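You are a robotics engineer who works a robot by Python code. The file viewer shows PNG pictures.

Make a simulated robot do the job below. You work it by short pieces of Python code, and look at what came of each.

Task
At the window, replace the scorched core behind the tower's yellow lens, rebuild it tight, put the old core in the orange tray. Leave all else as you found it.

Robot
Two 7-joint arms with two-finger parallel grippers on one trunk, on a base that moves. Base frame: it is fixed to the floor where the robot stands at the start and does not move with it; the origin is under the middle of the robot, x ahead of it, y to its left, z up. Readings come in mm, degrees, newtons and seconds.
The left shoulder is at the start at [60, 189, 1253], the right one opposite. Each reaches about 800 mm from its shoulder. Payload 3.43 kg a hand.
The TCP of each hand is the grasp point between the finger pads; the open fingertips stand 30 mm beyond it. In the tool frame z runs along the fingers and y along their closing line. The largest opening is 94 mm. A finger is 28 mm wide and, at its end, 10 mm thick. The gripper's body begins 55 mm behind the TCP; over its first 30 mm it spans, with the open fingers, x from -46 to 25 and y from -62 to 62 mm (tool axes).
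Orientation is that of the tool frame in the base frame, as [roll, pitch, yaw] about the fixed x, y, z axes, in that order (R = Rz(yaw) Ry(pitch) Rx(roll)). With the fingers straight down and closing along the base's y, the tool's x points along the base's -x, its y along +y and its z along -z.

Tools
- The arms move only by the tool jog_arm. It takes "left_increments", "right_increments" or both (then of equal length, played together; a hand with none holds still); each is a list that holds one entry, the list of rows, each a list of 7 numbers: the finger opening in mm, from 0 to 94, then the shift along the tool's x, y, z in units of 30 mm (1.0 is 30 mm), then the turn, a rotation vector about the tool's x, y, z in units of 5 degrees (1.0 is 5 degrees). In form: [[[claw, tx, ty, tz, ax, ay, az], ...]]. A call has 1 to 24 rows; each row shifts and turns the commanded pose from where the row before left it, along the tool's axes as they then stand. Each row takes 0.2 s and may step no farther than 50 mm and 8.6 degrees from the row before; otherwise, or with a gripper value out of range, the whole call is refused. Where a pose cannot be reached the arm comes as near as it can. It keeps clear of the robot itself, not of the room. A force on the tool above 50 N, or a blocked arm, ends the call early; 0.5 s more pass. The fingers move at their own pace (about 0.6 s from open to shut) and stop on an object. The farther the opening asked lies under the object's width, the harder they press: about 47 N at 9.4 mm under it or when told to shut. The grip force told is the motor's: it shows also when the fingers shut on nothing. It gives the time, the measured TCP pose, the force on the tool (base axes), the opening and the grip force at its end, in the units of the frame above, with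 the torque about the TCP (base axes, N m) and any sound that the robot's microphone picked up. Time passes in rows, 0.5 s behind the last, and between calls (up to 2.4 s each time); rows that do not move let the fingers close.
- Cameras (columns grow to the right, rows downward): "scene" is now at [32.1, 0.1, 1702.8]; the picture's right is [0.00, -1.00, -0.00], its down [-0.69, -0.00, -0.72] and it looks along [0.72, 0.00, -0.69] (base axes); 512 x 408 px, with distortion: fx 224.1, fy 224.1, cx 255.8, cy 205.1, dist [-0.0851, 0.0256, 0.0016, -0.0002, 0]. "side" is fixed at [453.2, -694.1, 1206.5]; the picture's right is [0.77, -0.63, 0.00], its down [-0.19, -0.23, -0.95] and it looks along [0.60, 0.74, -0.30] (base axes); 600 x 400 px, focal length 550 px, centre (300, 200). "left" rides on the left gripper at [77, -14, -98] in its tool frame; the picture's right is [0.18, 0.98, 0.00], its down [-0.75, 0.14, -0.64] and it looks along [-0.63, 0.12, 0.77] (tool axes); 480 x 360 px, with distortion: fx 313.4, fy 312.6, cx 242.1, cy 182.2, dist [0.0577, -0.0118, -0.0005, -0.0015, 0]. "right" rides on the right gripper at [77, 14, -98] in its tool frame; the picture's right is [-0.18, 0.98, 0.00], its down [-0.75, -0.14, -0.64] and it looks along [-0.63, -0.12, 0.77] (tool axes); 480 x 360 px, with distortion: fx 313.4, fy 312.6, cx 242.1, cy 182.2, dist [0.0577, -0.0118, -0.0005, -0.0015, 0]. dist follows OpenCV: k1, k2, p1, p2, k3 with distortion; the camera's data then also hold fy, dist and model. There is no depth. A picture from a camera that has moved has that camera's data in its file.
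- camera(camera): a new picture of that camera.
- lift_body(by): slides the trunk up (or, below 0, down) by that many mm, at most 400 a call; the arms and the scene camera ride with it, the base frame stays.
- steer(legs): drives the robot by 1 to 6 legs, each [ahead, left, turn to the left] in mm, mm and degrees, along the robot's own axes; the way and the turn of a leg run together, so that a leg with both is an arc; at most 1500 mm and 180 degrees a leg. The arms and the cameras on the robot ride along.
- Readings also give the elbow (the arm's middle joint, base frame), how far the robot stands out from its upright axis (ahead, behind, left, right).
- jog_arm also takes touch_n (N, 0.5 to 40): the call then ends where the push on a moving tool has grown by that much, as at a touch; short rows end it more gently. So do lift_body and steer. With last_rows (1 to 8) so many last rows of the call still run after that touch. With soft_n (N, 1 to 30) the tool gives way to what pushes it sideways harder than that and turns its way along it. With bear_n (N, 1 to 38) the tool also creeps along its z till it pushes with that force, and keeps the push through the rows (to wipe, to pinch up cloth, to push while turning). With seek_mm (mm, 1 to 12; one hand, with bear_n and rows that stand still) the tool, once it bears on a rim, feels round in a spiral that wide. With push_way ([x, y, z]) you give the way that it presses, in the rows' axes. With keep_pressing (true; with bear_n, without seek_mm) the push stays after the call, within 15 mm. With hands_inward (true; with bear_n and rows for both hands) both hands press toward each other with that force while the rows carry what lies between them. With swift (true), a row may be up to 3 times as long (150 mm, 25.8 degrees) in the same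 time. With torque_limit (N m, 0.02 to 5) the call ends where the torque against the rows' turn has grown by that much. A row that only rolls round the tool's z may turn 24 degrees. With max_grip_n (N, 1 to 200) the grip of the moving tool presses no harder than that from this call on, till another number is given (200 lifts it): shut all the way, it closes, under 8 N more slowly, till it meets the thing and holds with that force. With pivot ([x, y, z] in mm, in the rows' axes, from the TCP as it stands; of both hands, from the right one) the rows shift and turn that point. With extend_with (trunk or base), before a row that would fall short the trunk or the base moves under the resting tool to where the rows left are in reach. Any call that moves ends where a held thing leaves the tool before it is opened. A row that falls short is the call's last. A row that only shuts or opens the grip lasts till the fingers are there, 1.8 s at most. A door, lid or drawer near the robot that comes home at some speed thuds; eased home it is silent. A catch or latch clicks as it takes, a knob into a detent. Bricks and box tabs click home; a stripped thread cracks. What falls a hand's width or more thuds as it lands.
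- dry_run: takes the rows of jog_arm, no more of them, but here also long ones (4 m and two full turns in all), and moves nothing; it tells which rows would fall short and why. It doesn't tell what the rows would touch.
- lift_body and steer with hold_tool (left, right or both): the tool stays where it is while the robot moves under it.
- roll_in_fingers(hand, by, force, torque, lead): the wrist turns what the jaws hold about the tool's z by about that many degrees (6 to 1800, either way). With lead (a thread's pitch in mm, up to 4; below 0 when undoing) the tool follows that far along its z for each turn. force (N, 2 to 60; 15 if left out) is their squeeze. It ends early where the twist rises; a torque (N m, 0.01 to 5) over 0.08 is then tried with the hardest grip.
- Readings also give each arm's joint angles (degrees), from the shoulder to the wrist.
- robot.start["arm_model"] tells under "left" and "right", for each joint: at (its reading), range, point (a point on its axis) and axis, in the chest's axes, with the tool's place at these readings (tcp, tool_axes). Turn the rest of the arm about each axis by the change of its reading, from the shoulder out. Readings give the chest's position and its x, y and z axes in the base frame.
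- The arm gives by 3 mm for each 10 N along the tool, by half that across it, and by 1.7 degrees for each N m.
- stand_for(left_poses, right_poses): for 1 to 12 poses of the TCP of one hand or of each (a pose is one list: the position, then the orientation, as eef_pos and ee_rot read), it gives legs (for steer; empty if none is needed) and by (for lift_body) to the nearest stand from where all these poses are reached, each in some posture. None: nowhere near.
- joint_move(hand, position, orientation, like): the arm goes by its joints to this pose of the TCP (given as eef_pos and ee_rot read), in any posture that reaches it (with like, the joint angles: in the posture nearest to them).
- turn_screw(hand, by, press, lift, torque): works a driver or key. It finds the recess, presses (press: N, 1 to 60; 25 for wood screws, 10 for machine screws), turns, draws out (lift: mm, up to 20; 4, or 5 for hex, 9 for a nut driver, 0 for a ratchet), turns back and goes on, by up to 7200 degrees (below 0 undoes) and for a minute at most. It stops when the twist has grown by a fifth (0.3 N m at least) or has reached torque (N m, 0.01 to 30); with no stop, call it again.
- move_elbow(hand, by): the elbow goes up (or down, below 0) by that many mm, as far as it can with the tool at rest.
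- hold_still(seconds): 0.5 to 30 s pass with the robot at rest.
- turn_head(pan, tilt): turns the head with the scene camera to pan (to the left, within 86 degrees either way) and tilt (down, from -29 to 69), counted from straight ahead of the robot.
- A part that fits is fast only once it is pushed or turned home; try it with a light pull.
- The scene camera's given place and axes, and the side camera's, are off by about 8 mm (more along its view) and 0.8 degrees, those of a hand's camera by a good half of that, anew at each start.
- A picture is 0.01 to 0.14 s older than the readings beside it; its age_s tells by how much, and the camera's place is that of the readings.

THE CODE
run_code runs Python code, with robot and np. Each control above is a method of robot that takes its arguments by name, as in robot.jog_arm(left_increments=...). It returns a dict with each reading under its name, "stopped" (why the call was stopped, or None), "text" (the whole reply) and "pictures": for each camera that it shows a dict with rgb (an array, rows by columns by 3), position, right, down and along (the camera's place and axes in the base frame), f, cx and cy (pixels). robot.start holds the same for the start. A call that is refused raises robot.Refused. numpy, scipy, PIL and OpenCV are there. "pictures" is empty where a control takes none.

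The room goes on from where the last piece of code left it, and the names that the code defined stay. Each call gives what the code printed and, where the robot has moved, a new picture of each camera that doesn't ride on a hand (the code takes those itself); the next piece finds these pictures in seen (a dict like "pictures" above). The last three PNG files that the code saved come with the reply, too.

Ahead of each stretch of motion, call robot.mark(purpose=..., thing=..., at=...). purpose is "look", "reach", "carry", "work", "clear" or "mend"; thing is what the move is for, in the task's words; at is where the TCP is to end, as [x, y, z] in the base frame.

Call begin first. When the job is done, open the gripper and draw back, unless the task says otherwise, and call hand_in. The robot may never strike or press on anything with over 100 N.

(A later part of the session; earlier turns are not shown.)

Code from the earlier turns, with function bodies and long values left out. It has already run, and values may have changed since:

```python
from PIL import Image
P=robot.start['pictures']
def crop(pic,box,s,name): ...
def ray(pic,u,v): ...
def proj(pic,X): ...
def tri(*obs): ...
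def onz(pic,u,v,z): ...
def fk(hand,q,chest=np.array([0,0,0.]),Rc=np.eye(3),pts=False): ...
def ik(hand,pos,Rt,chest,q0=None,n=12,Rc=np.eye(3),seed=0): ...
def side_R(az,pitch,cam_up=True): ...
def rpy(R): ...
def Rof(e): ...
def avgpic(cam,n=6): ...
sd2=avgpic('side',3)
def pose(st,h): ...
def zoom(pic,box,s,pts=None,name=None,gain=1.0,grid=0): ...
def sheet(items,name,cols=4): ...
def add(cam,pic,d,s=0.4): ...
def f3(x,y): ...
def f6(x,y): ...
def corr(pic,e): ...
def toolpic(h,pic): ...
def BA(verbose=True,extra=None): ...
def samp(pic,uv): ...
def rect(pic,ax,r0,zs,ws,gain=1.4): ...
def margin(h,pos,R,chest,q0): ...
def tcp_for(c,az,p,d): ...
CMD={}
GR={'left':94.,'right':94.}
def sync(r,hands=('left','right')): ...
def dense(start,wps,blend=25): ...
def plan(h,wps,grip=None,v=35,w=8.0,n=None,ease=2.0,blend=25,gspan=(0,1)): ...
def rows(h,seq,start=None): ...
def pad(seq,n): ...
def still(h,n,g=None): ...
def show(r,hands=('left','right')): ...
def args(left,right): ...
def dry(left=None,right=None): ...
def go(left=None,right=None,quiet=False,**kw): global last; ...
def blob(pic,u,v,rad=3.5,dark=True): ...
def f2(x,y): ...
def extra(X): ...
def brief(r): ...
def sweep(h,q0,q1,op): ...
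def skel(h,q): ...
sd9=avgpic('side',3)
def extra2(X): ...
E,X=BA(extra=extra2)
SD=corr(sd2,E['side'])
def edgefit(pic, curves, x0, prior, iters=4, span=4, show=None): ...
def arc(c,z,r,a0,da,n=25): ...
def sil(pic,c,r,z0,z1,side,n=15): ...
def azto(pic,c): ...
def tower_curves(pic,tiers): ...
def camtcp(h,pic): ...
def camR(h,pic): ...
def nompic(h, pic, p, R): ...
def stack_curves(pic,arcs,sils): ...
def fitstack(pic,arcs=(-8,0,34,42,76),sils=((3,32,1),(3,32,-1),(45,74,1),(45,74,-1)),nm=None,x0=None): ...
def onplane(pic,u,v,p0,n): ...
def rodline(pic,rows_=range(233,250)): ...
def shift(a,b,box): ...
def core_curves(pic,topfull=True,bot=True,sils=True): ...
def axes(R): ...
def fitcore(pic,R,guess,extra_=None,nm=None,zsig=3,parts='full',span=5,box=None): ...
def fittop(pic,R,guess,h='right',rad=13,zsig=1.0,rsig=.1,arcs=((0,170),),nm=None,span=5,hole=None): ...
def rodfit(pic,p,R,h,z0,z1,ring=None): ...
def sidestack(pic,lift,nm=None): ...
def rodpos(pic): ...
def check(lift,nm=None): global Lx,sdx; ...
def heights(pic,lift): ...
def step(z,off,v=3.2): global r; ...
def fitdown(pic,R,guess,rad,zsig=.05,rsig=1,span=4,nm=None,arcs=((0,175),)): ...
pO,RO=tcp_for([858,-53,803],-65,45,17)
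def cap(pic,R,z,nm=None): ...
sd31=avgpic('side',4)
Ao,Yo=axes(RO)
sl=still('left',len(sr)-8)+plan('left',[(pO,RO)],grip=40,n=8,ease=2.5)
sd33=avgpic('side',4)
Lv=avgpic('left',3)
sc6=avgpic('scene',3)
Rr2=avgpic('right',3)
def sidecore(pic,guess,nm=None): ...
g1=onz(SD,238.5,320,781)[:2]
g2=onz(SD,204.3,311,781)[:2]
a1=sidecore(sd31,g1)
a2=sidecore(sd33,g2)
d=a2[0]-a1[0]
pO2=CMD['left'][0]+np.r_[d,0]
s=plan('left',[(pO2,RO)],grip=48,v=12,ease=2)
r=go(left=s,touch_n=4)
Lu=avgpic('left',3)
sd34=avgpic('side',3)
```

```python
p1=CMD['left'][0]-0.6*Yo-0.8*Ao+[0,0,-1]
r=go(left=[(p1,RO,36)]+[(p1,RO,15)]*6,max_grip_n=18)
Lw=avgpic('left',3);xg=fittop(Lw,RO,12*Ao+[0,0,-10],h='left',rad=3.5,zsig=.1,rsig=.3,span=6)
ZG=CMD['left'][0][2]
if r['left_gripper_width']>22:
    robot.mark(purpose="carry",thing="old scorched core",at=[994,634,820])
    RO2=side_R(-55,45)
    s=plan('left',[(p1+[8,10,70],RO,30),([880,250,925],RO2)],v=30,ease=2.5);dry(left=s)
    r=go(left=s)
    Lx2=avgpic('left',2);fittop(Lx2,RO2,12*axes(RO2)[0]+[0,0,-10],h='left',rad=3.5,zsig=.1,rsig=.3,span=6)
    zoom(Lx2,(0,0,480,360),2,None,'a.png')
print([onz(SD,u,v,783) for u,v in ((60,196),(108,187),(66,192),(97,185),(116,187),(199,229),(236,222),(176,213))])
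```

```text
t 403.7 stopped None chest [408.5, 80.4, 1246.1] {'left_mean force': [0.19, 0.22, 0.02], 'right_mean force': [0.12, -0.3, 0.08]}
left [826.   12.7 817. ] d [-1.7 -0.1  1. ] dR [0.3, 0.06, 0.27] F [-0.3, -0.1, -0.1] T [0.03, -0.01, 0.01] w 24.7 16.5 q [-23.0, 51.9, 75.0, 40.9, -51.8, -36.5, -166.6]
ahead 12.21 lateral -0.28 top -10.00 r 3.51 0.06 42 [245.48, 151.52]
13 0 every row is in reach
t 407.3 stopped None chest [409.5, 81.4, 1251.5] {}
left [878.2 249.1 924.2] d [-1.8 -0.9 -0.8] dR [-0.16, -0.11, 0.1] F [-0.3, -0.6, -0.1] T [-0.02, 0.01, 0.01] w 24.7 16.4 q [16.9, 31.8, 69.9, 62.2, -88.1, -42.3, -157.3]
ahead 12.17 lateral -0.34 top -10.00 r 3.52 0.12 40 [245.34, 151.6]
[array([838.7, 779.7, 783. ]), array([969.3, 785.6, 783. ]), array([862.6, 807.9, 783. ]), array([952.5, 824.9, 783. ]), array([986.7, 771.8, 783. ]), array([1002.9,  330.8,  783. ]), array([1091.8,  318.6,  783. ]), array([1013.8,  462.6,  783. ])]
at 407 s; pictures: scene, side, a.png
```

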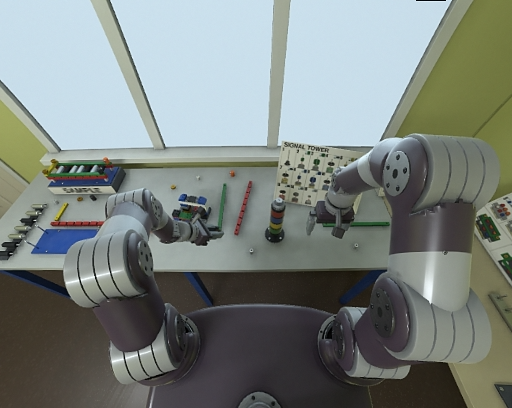

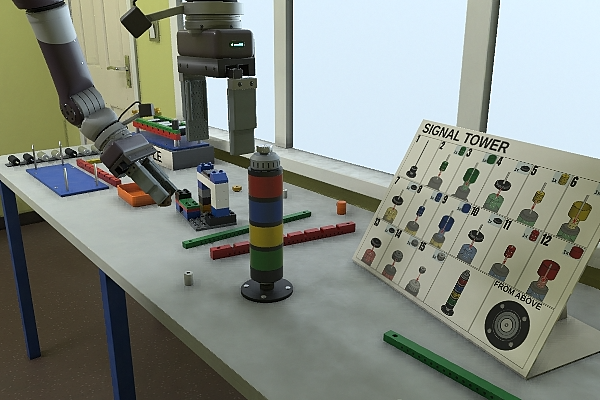

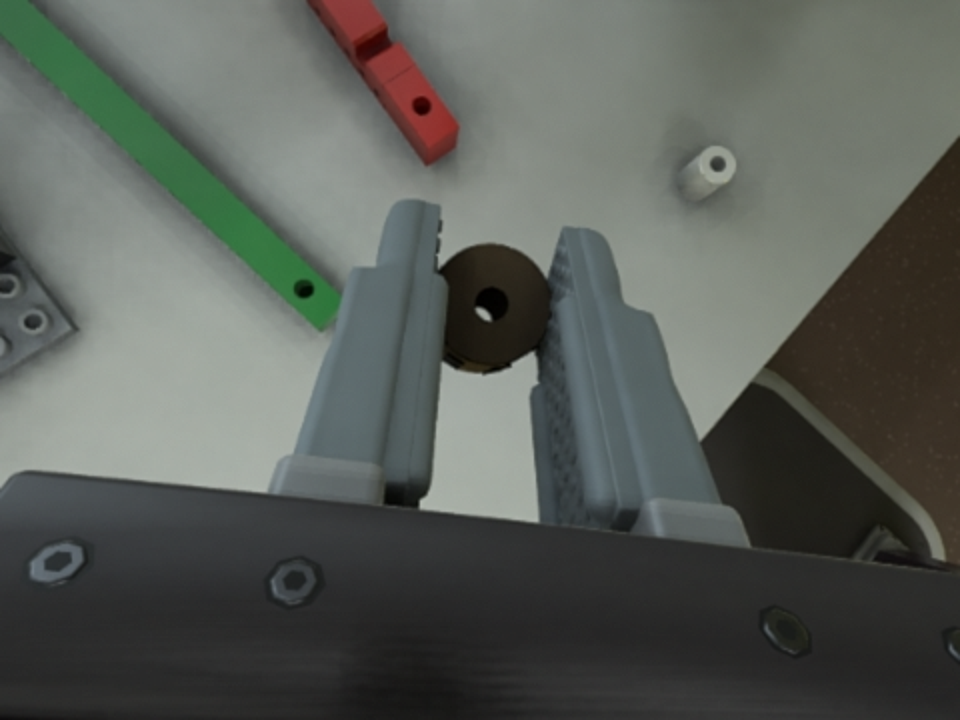

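```python
r=robot.steer(legs=[[0,240,0]]);last=r;print(r['stopped'],r['robot x, y, heading']);sync(r)
RT=side_R(-22,45);At,Yt=axes(RT)
pTr=np.array([1006,630,0.])-12*At;pTr[2]=862
s=plan('left',[(pTr+[-25,-25,45],side_R(-28,45),25),(pTr,RT)],v=28,ease=2.5);dry(left=s+[(pTr-[0,0,44],RT,15)])
print(np.array([x[0] for x in s]).T)
```

```text
None [403.8, 326.7, 0.1]
11 0 every row is in reach
[[881.1 891.  907.5 924.  940.5 957.  972.8 985.4 992.5 994.9]
 [495.7 508.4 529.6 550.7 571.9 593.  611.9 625.1 632.1 634.5]
 [924.  922.1 918.9 915.8 912.6 909.3 898.8 879.  866.2 862. ]]
at 410 s; pictures: scene, side
```

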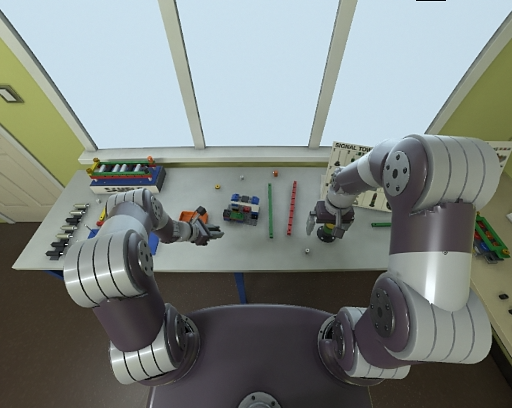

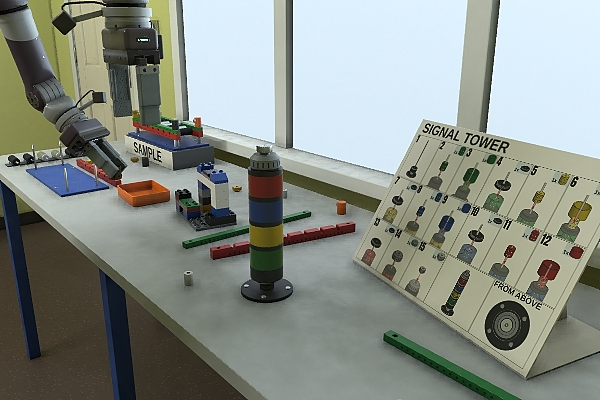

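```python
r=go(left=s)
Ly=avgpic('left',3);q=corr(Ly,E['left'])
cs=np.array([[1057.6,689,811],[1051,565.4,811],[951.3,571.8,811],[960.5,693.6,811]])
zoom(Ly,(0,0,480,360),2,proj(q,cs),'a.png');print(proj(q,cs))
```

```text
t 412.0 stopped None chest [409.2, 320.2, 1251.1] {}
left [994.7 633.7 861.2] d [-0.2 -0.8 -0.8] dR [-0.16, 0.17, -0.21] F [-0.2, -0.7, 0.2] T [0.0, -0.04, 0.02] w 24.7 16.4 q [24.4, 62.7, 50.5, 39.1, -78.9, -31.7, -139.7]
[[ 95.3  91.6]
 [321.5  59.9]
 [357.7 232.3]
 [132.  279.8]]
at 412 s; pictures: scene, side, a.png
```

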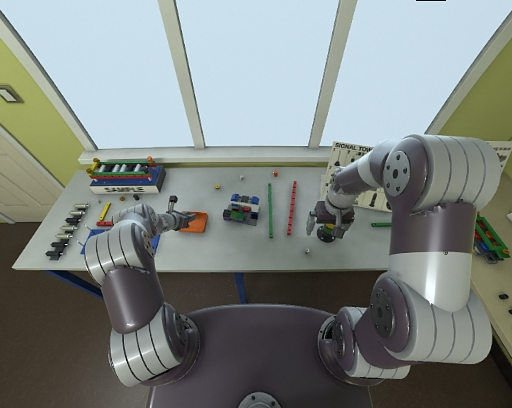

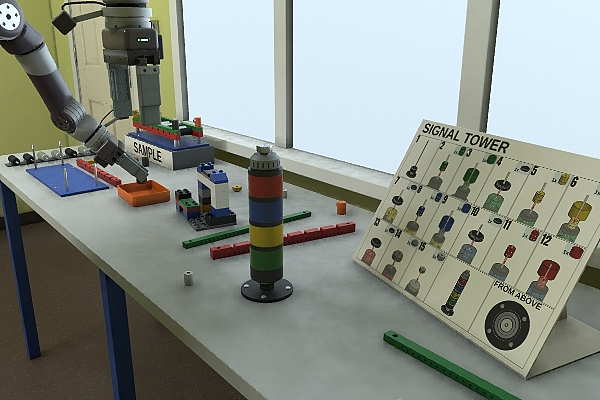

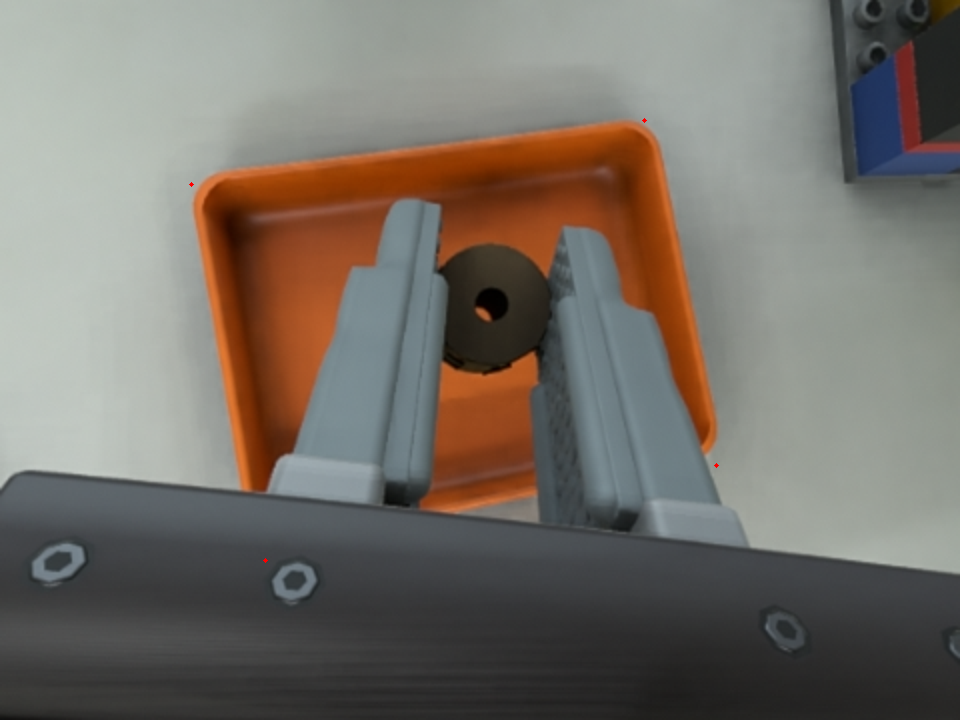

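```python
p0=CMD['left'][0].copy();p0[:2]+=[1.5,-1]
s=[(np.r_[p0[:2],z],RT,15) for z in (858,851,843,835,829,825,822.5,820.5,819,817.5,816,814.5)]
r=go(left=s,touch_n=3)
Lz=avgpic('left',3);fittop(Lz,RT,12*At+[0,0,-10],h='left',rad=3.5,zsig=.1,rsig=.3,span=6)
zoom(Lz,(0,0,480,360),2,None,'a.png');
```

```text
t 414.9 stopped stopped in row 10 (left hand): the force on the tool changed by as much as was asked; the commanded pose now lies on the row's line, as far along as the tool got chest [409.1, 320.1, 1251.0] {}
left [997.  633.9 822.7] d [0.6 0.4 8.2] dR [-0.16, 0.17, -0.31] F [0.2, 0.9, 1.2] T [0.02, -0.01, 0.02] w 24.7 16.3 q [24.3, 73.6, 45.3, 33.0, -79.3, -31.6, -139.1]
STOPPED stopped in row 10 (left hand): the force on the tool changed by as much as was asked; the commanded pose now lies on the row's line, as far along as the tool got
ahead 12.22 lateral -0.36 top -10.00 r 3.48 0.05 42 [245.31, 151.49]
at 415 s; pictures: scene, side, a.png
```

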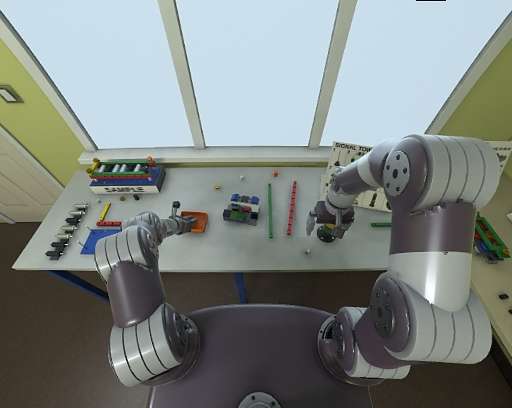

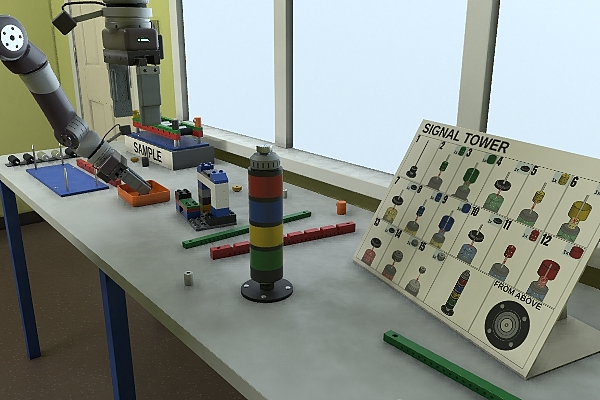

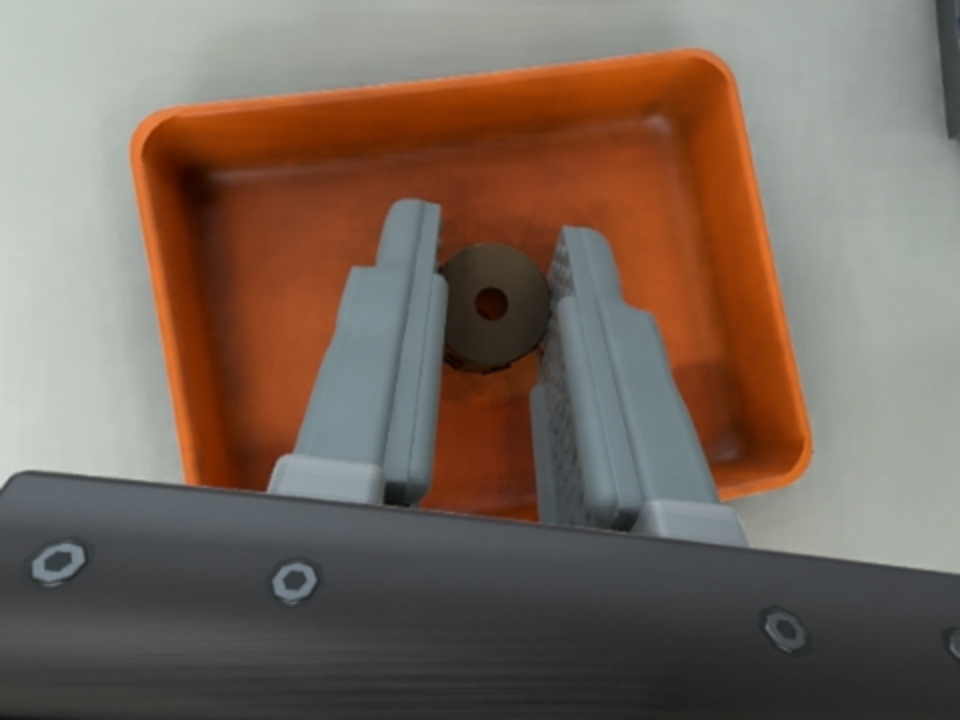

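```python
CMD['left']=(np.r_[p0[:2],822.0],RT);p1=CMD['left'][0]
robot.mark(purpose="clear",thing="old scorched core",at=[890,610,990])
s=still('left',2,44);GR['left']=44
s2=plan('left',[(p1-18*At+[0,0,65],RT,25),([890,610,990],side_R(-35,45))],v=26,ease=2.5);GR['left']=15
s+=[(p,R,44 if p[2]<885 else 94) for p,R,g in s2];dry(left=s)
r=go(left=s)
sdF=avgpic('side',5);LF=avgpic('left',2);scF=avgpic('scene',2)
df=np.abs(sdF['rgb'].astype(float)-P['side']['rgb']).mean(2)
Image.fromarray(np.hstack([zoom(P['side'],(0,100,370,330),2),zoom(sdF,(0,100,370,330),2)])).save('a.png')
Image.fromarray(np.hstack([zoom(sdF,(105,165,180,215),9,gain=1.2),zoom(sdF,(235,140,295,305),3)[:450]])).save('b.png')
Image.fromarray(np.clip(df*4,0,255).astype(np.uint8)).resize((1200,800)).save('c.png')
print(heights(sdF,0)[:3],heights(sd2,0)[:3])
```

```text
13 0 every row is in reach
t 418.0 stopped None chest [408.7, 320.1, 1251.1] {}
left [890.9 610.4 991.3] d [0.9 0.4 1.3] dR [-0.0, 0.12, 0.13] F [0.9, 0.3, 0.3] T [0.03, -0.02, 0.01] w 94.1 0.2 q [30.9, 20.9, 66.6, 69.6, -90.6, -40.1, -146.7]
[-0.2 -0.4 -0.5] [-0.2 -0.5 -0.5]
at 418 s; pictures: scene, side, a.png, b.png, c.png
```

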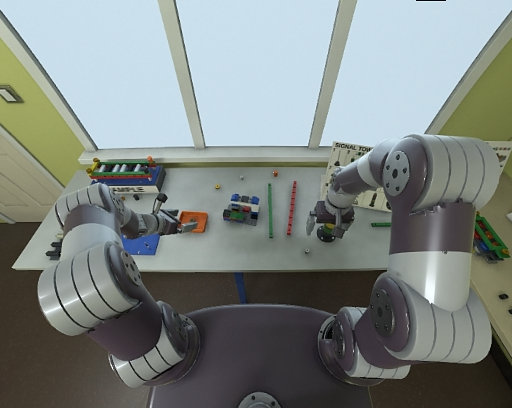

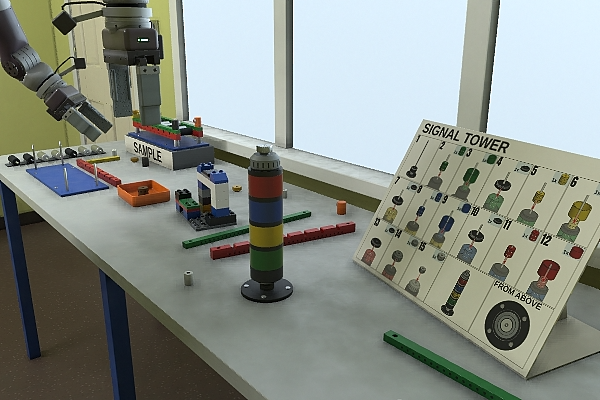

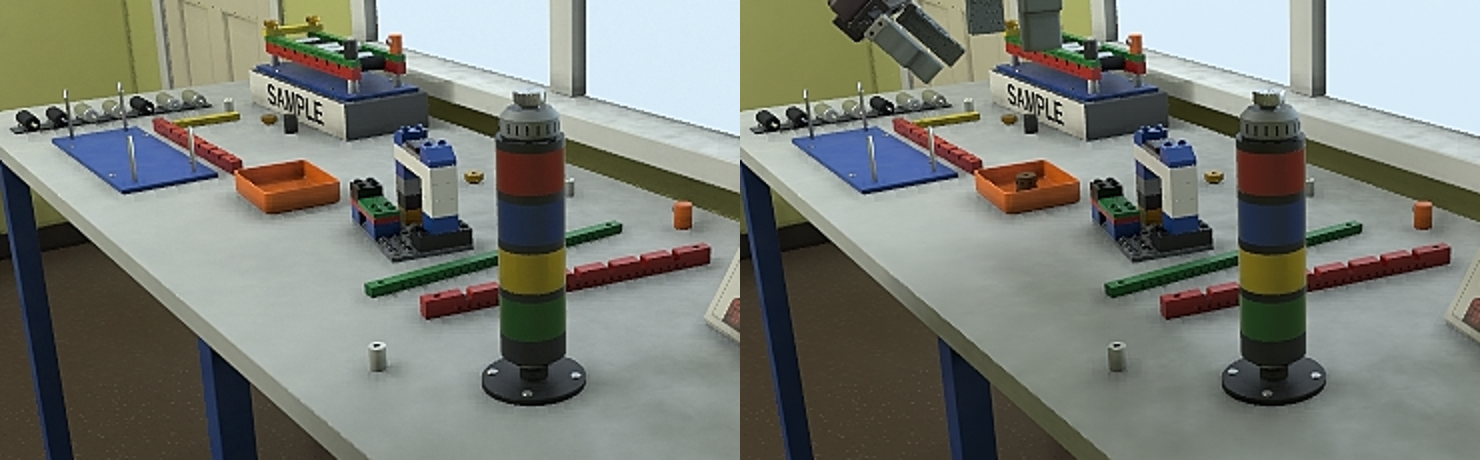

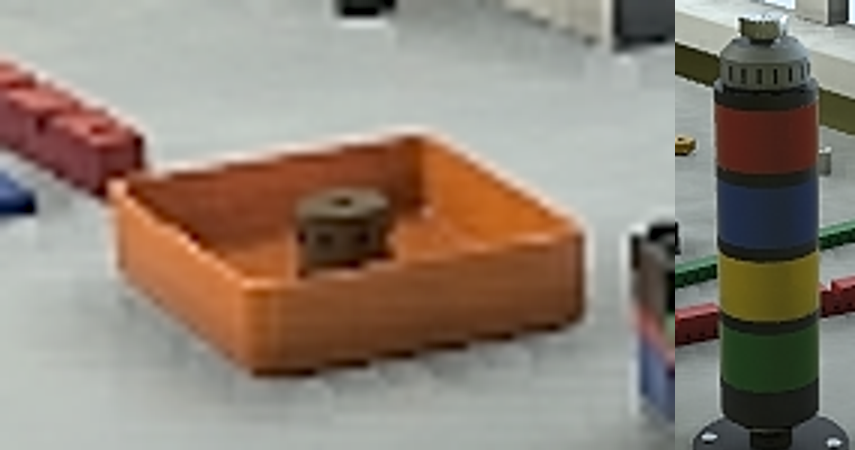

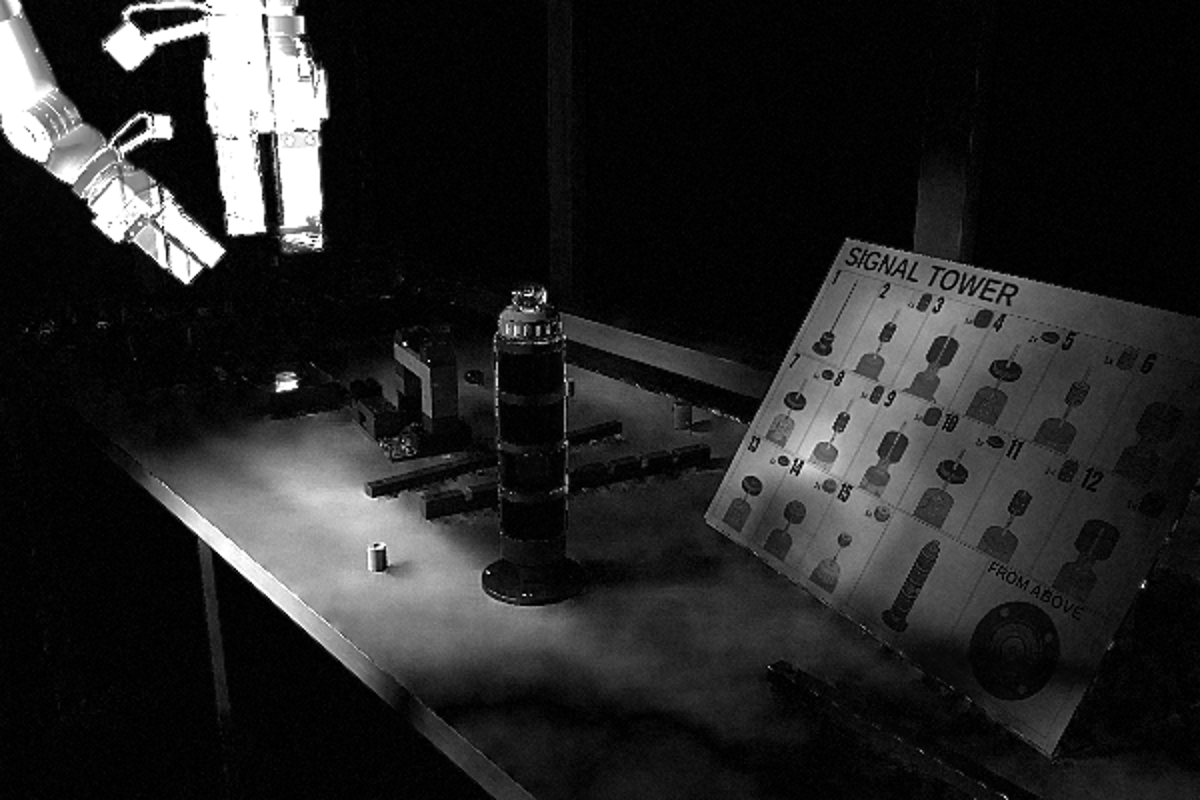

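```python
q=corr(Rr2,E['right'])
print('spacer',onz(q,*blob(Rr2,91.3,104,4.5),802.6),'was',X['W2'])
print('rail end',onz(q,*blob(Rr2,24,185.3,4),792.7),'was',X['G2b'])
print('near spacer',shift(sd2,sdF,(180,268,197,288)),'tray',shift(sd2,sdF,(115,194,172,210)))
```

```text
spacer [ 875.1 -359.9  802.6] was [ 877.6 -359.5  802.6]
rail end [ 995.4 -547.4  792.7] was [ 998.7 -546.6  792.7]
near spacer [-0.65, 0.21] tray [-0.02, 0.04]
at 418 s; pictures: none, as the robot has not moved
```

Request:
hand_in()

```text
Handed in.
```

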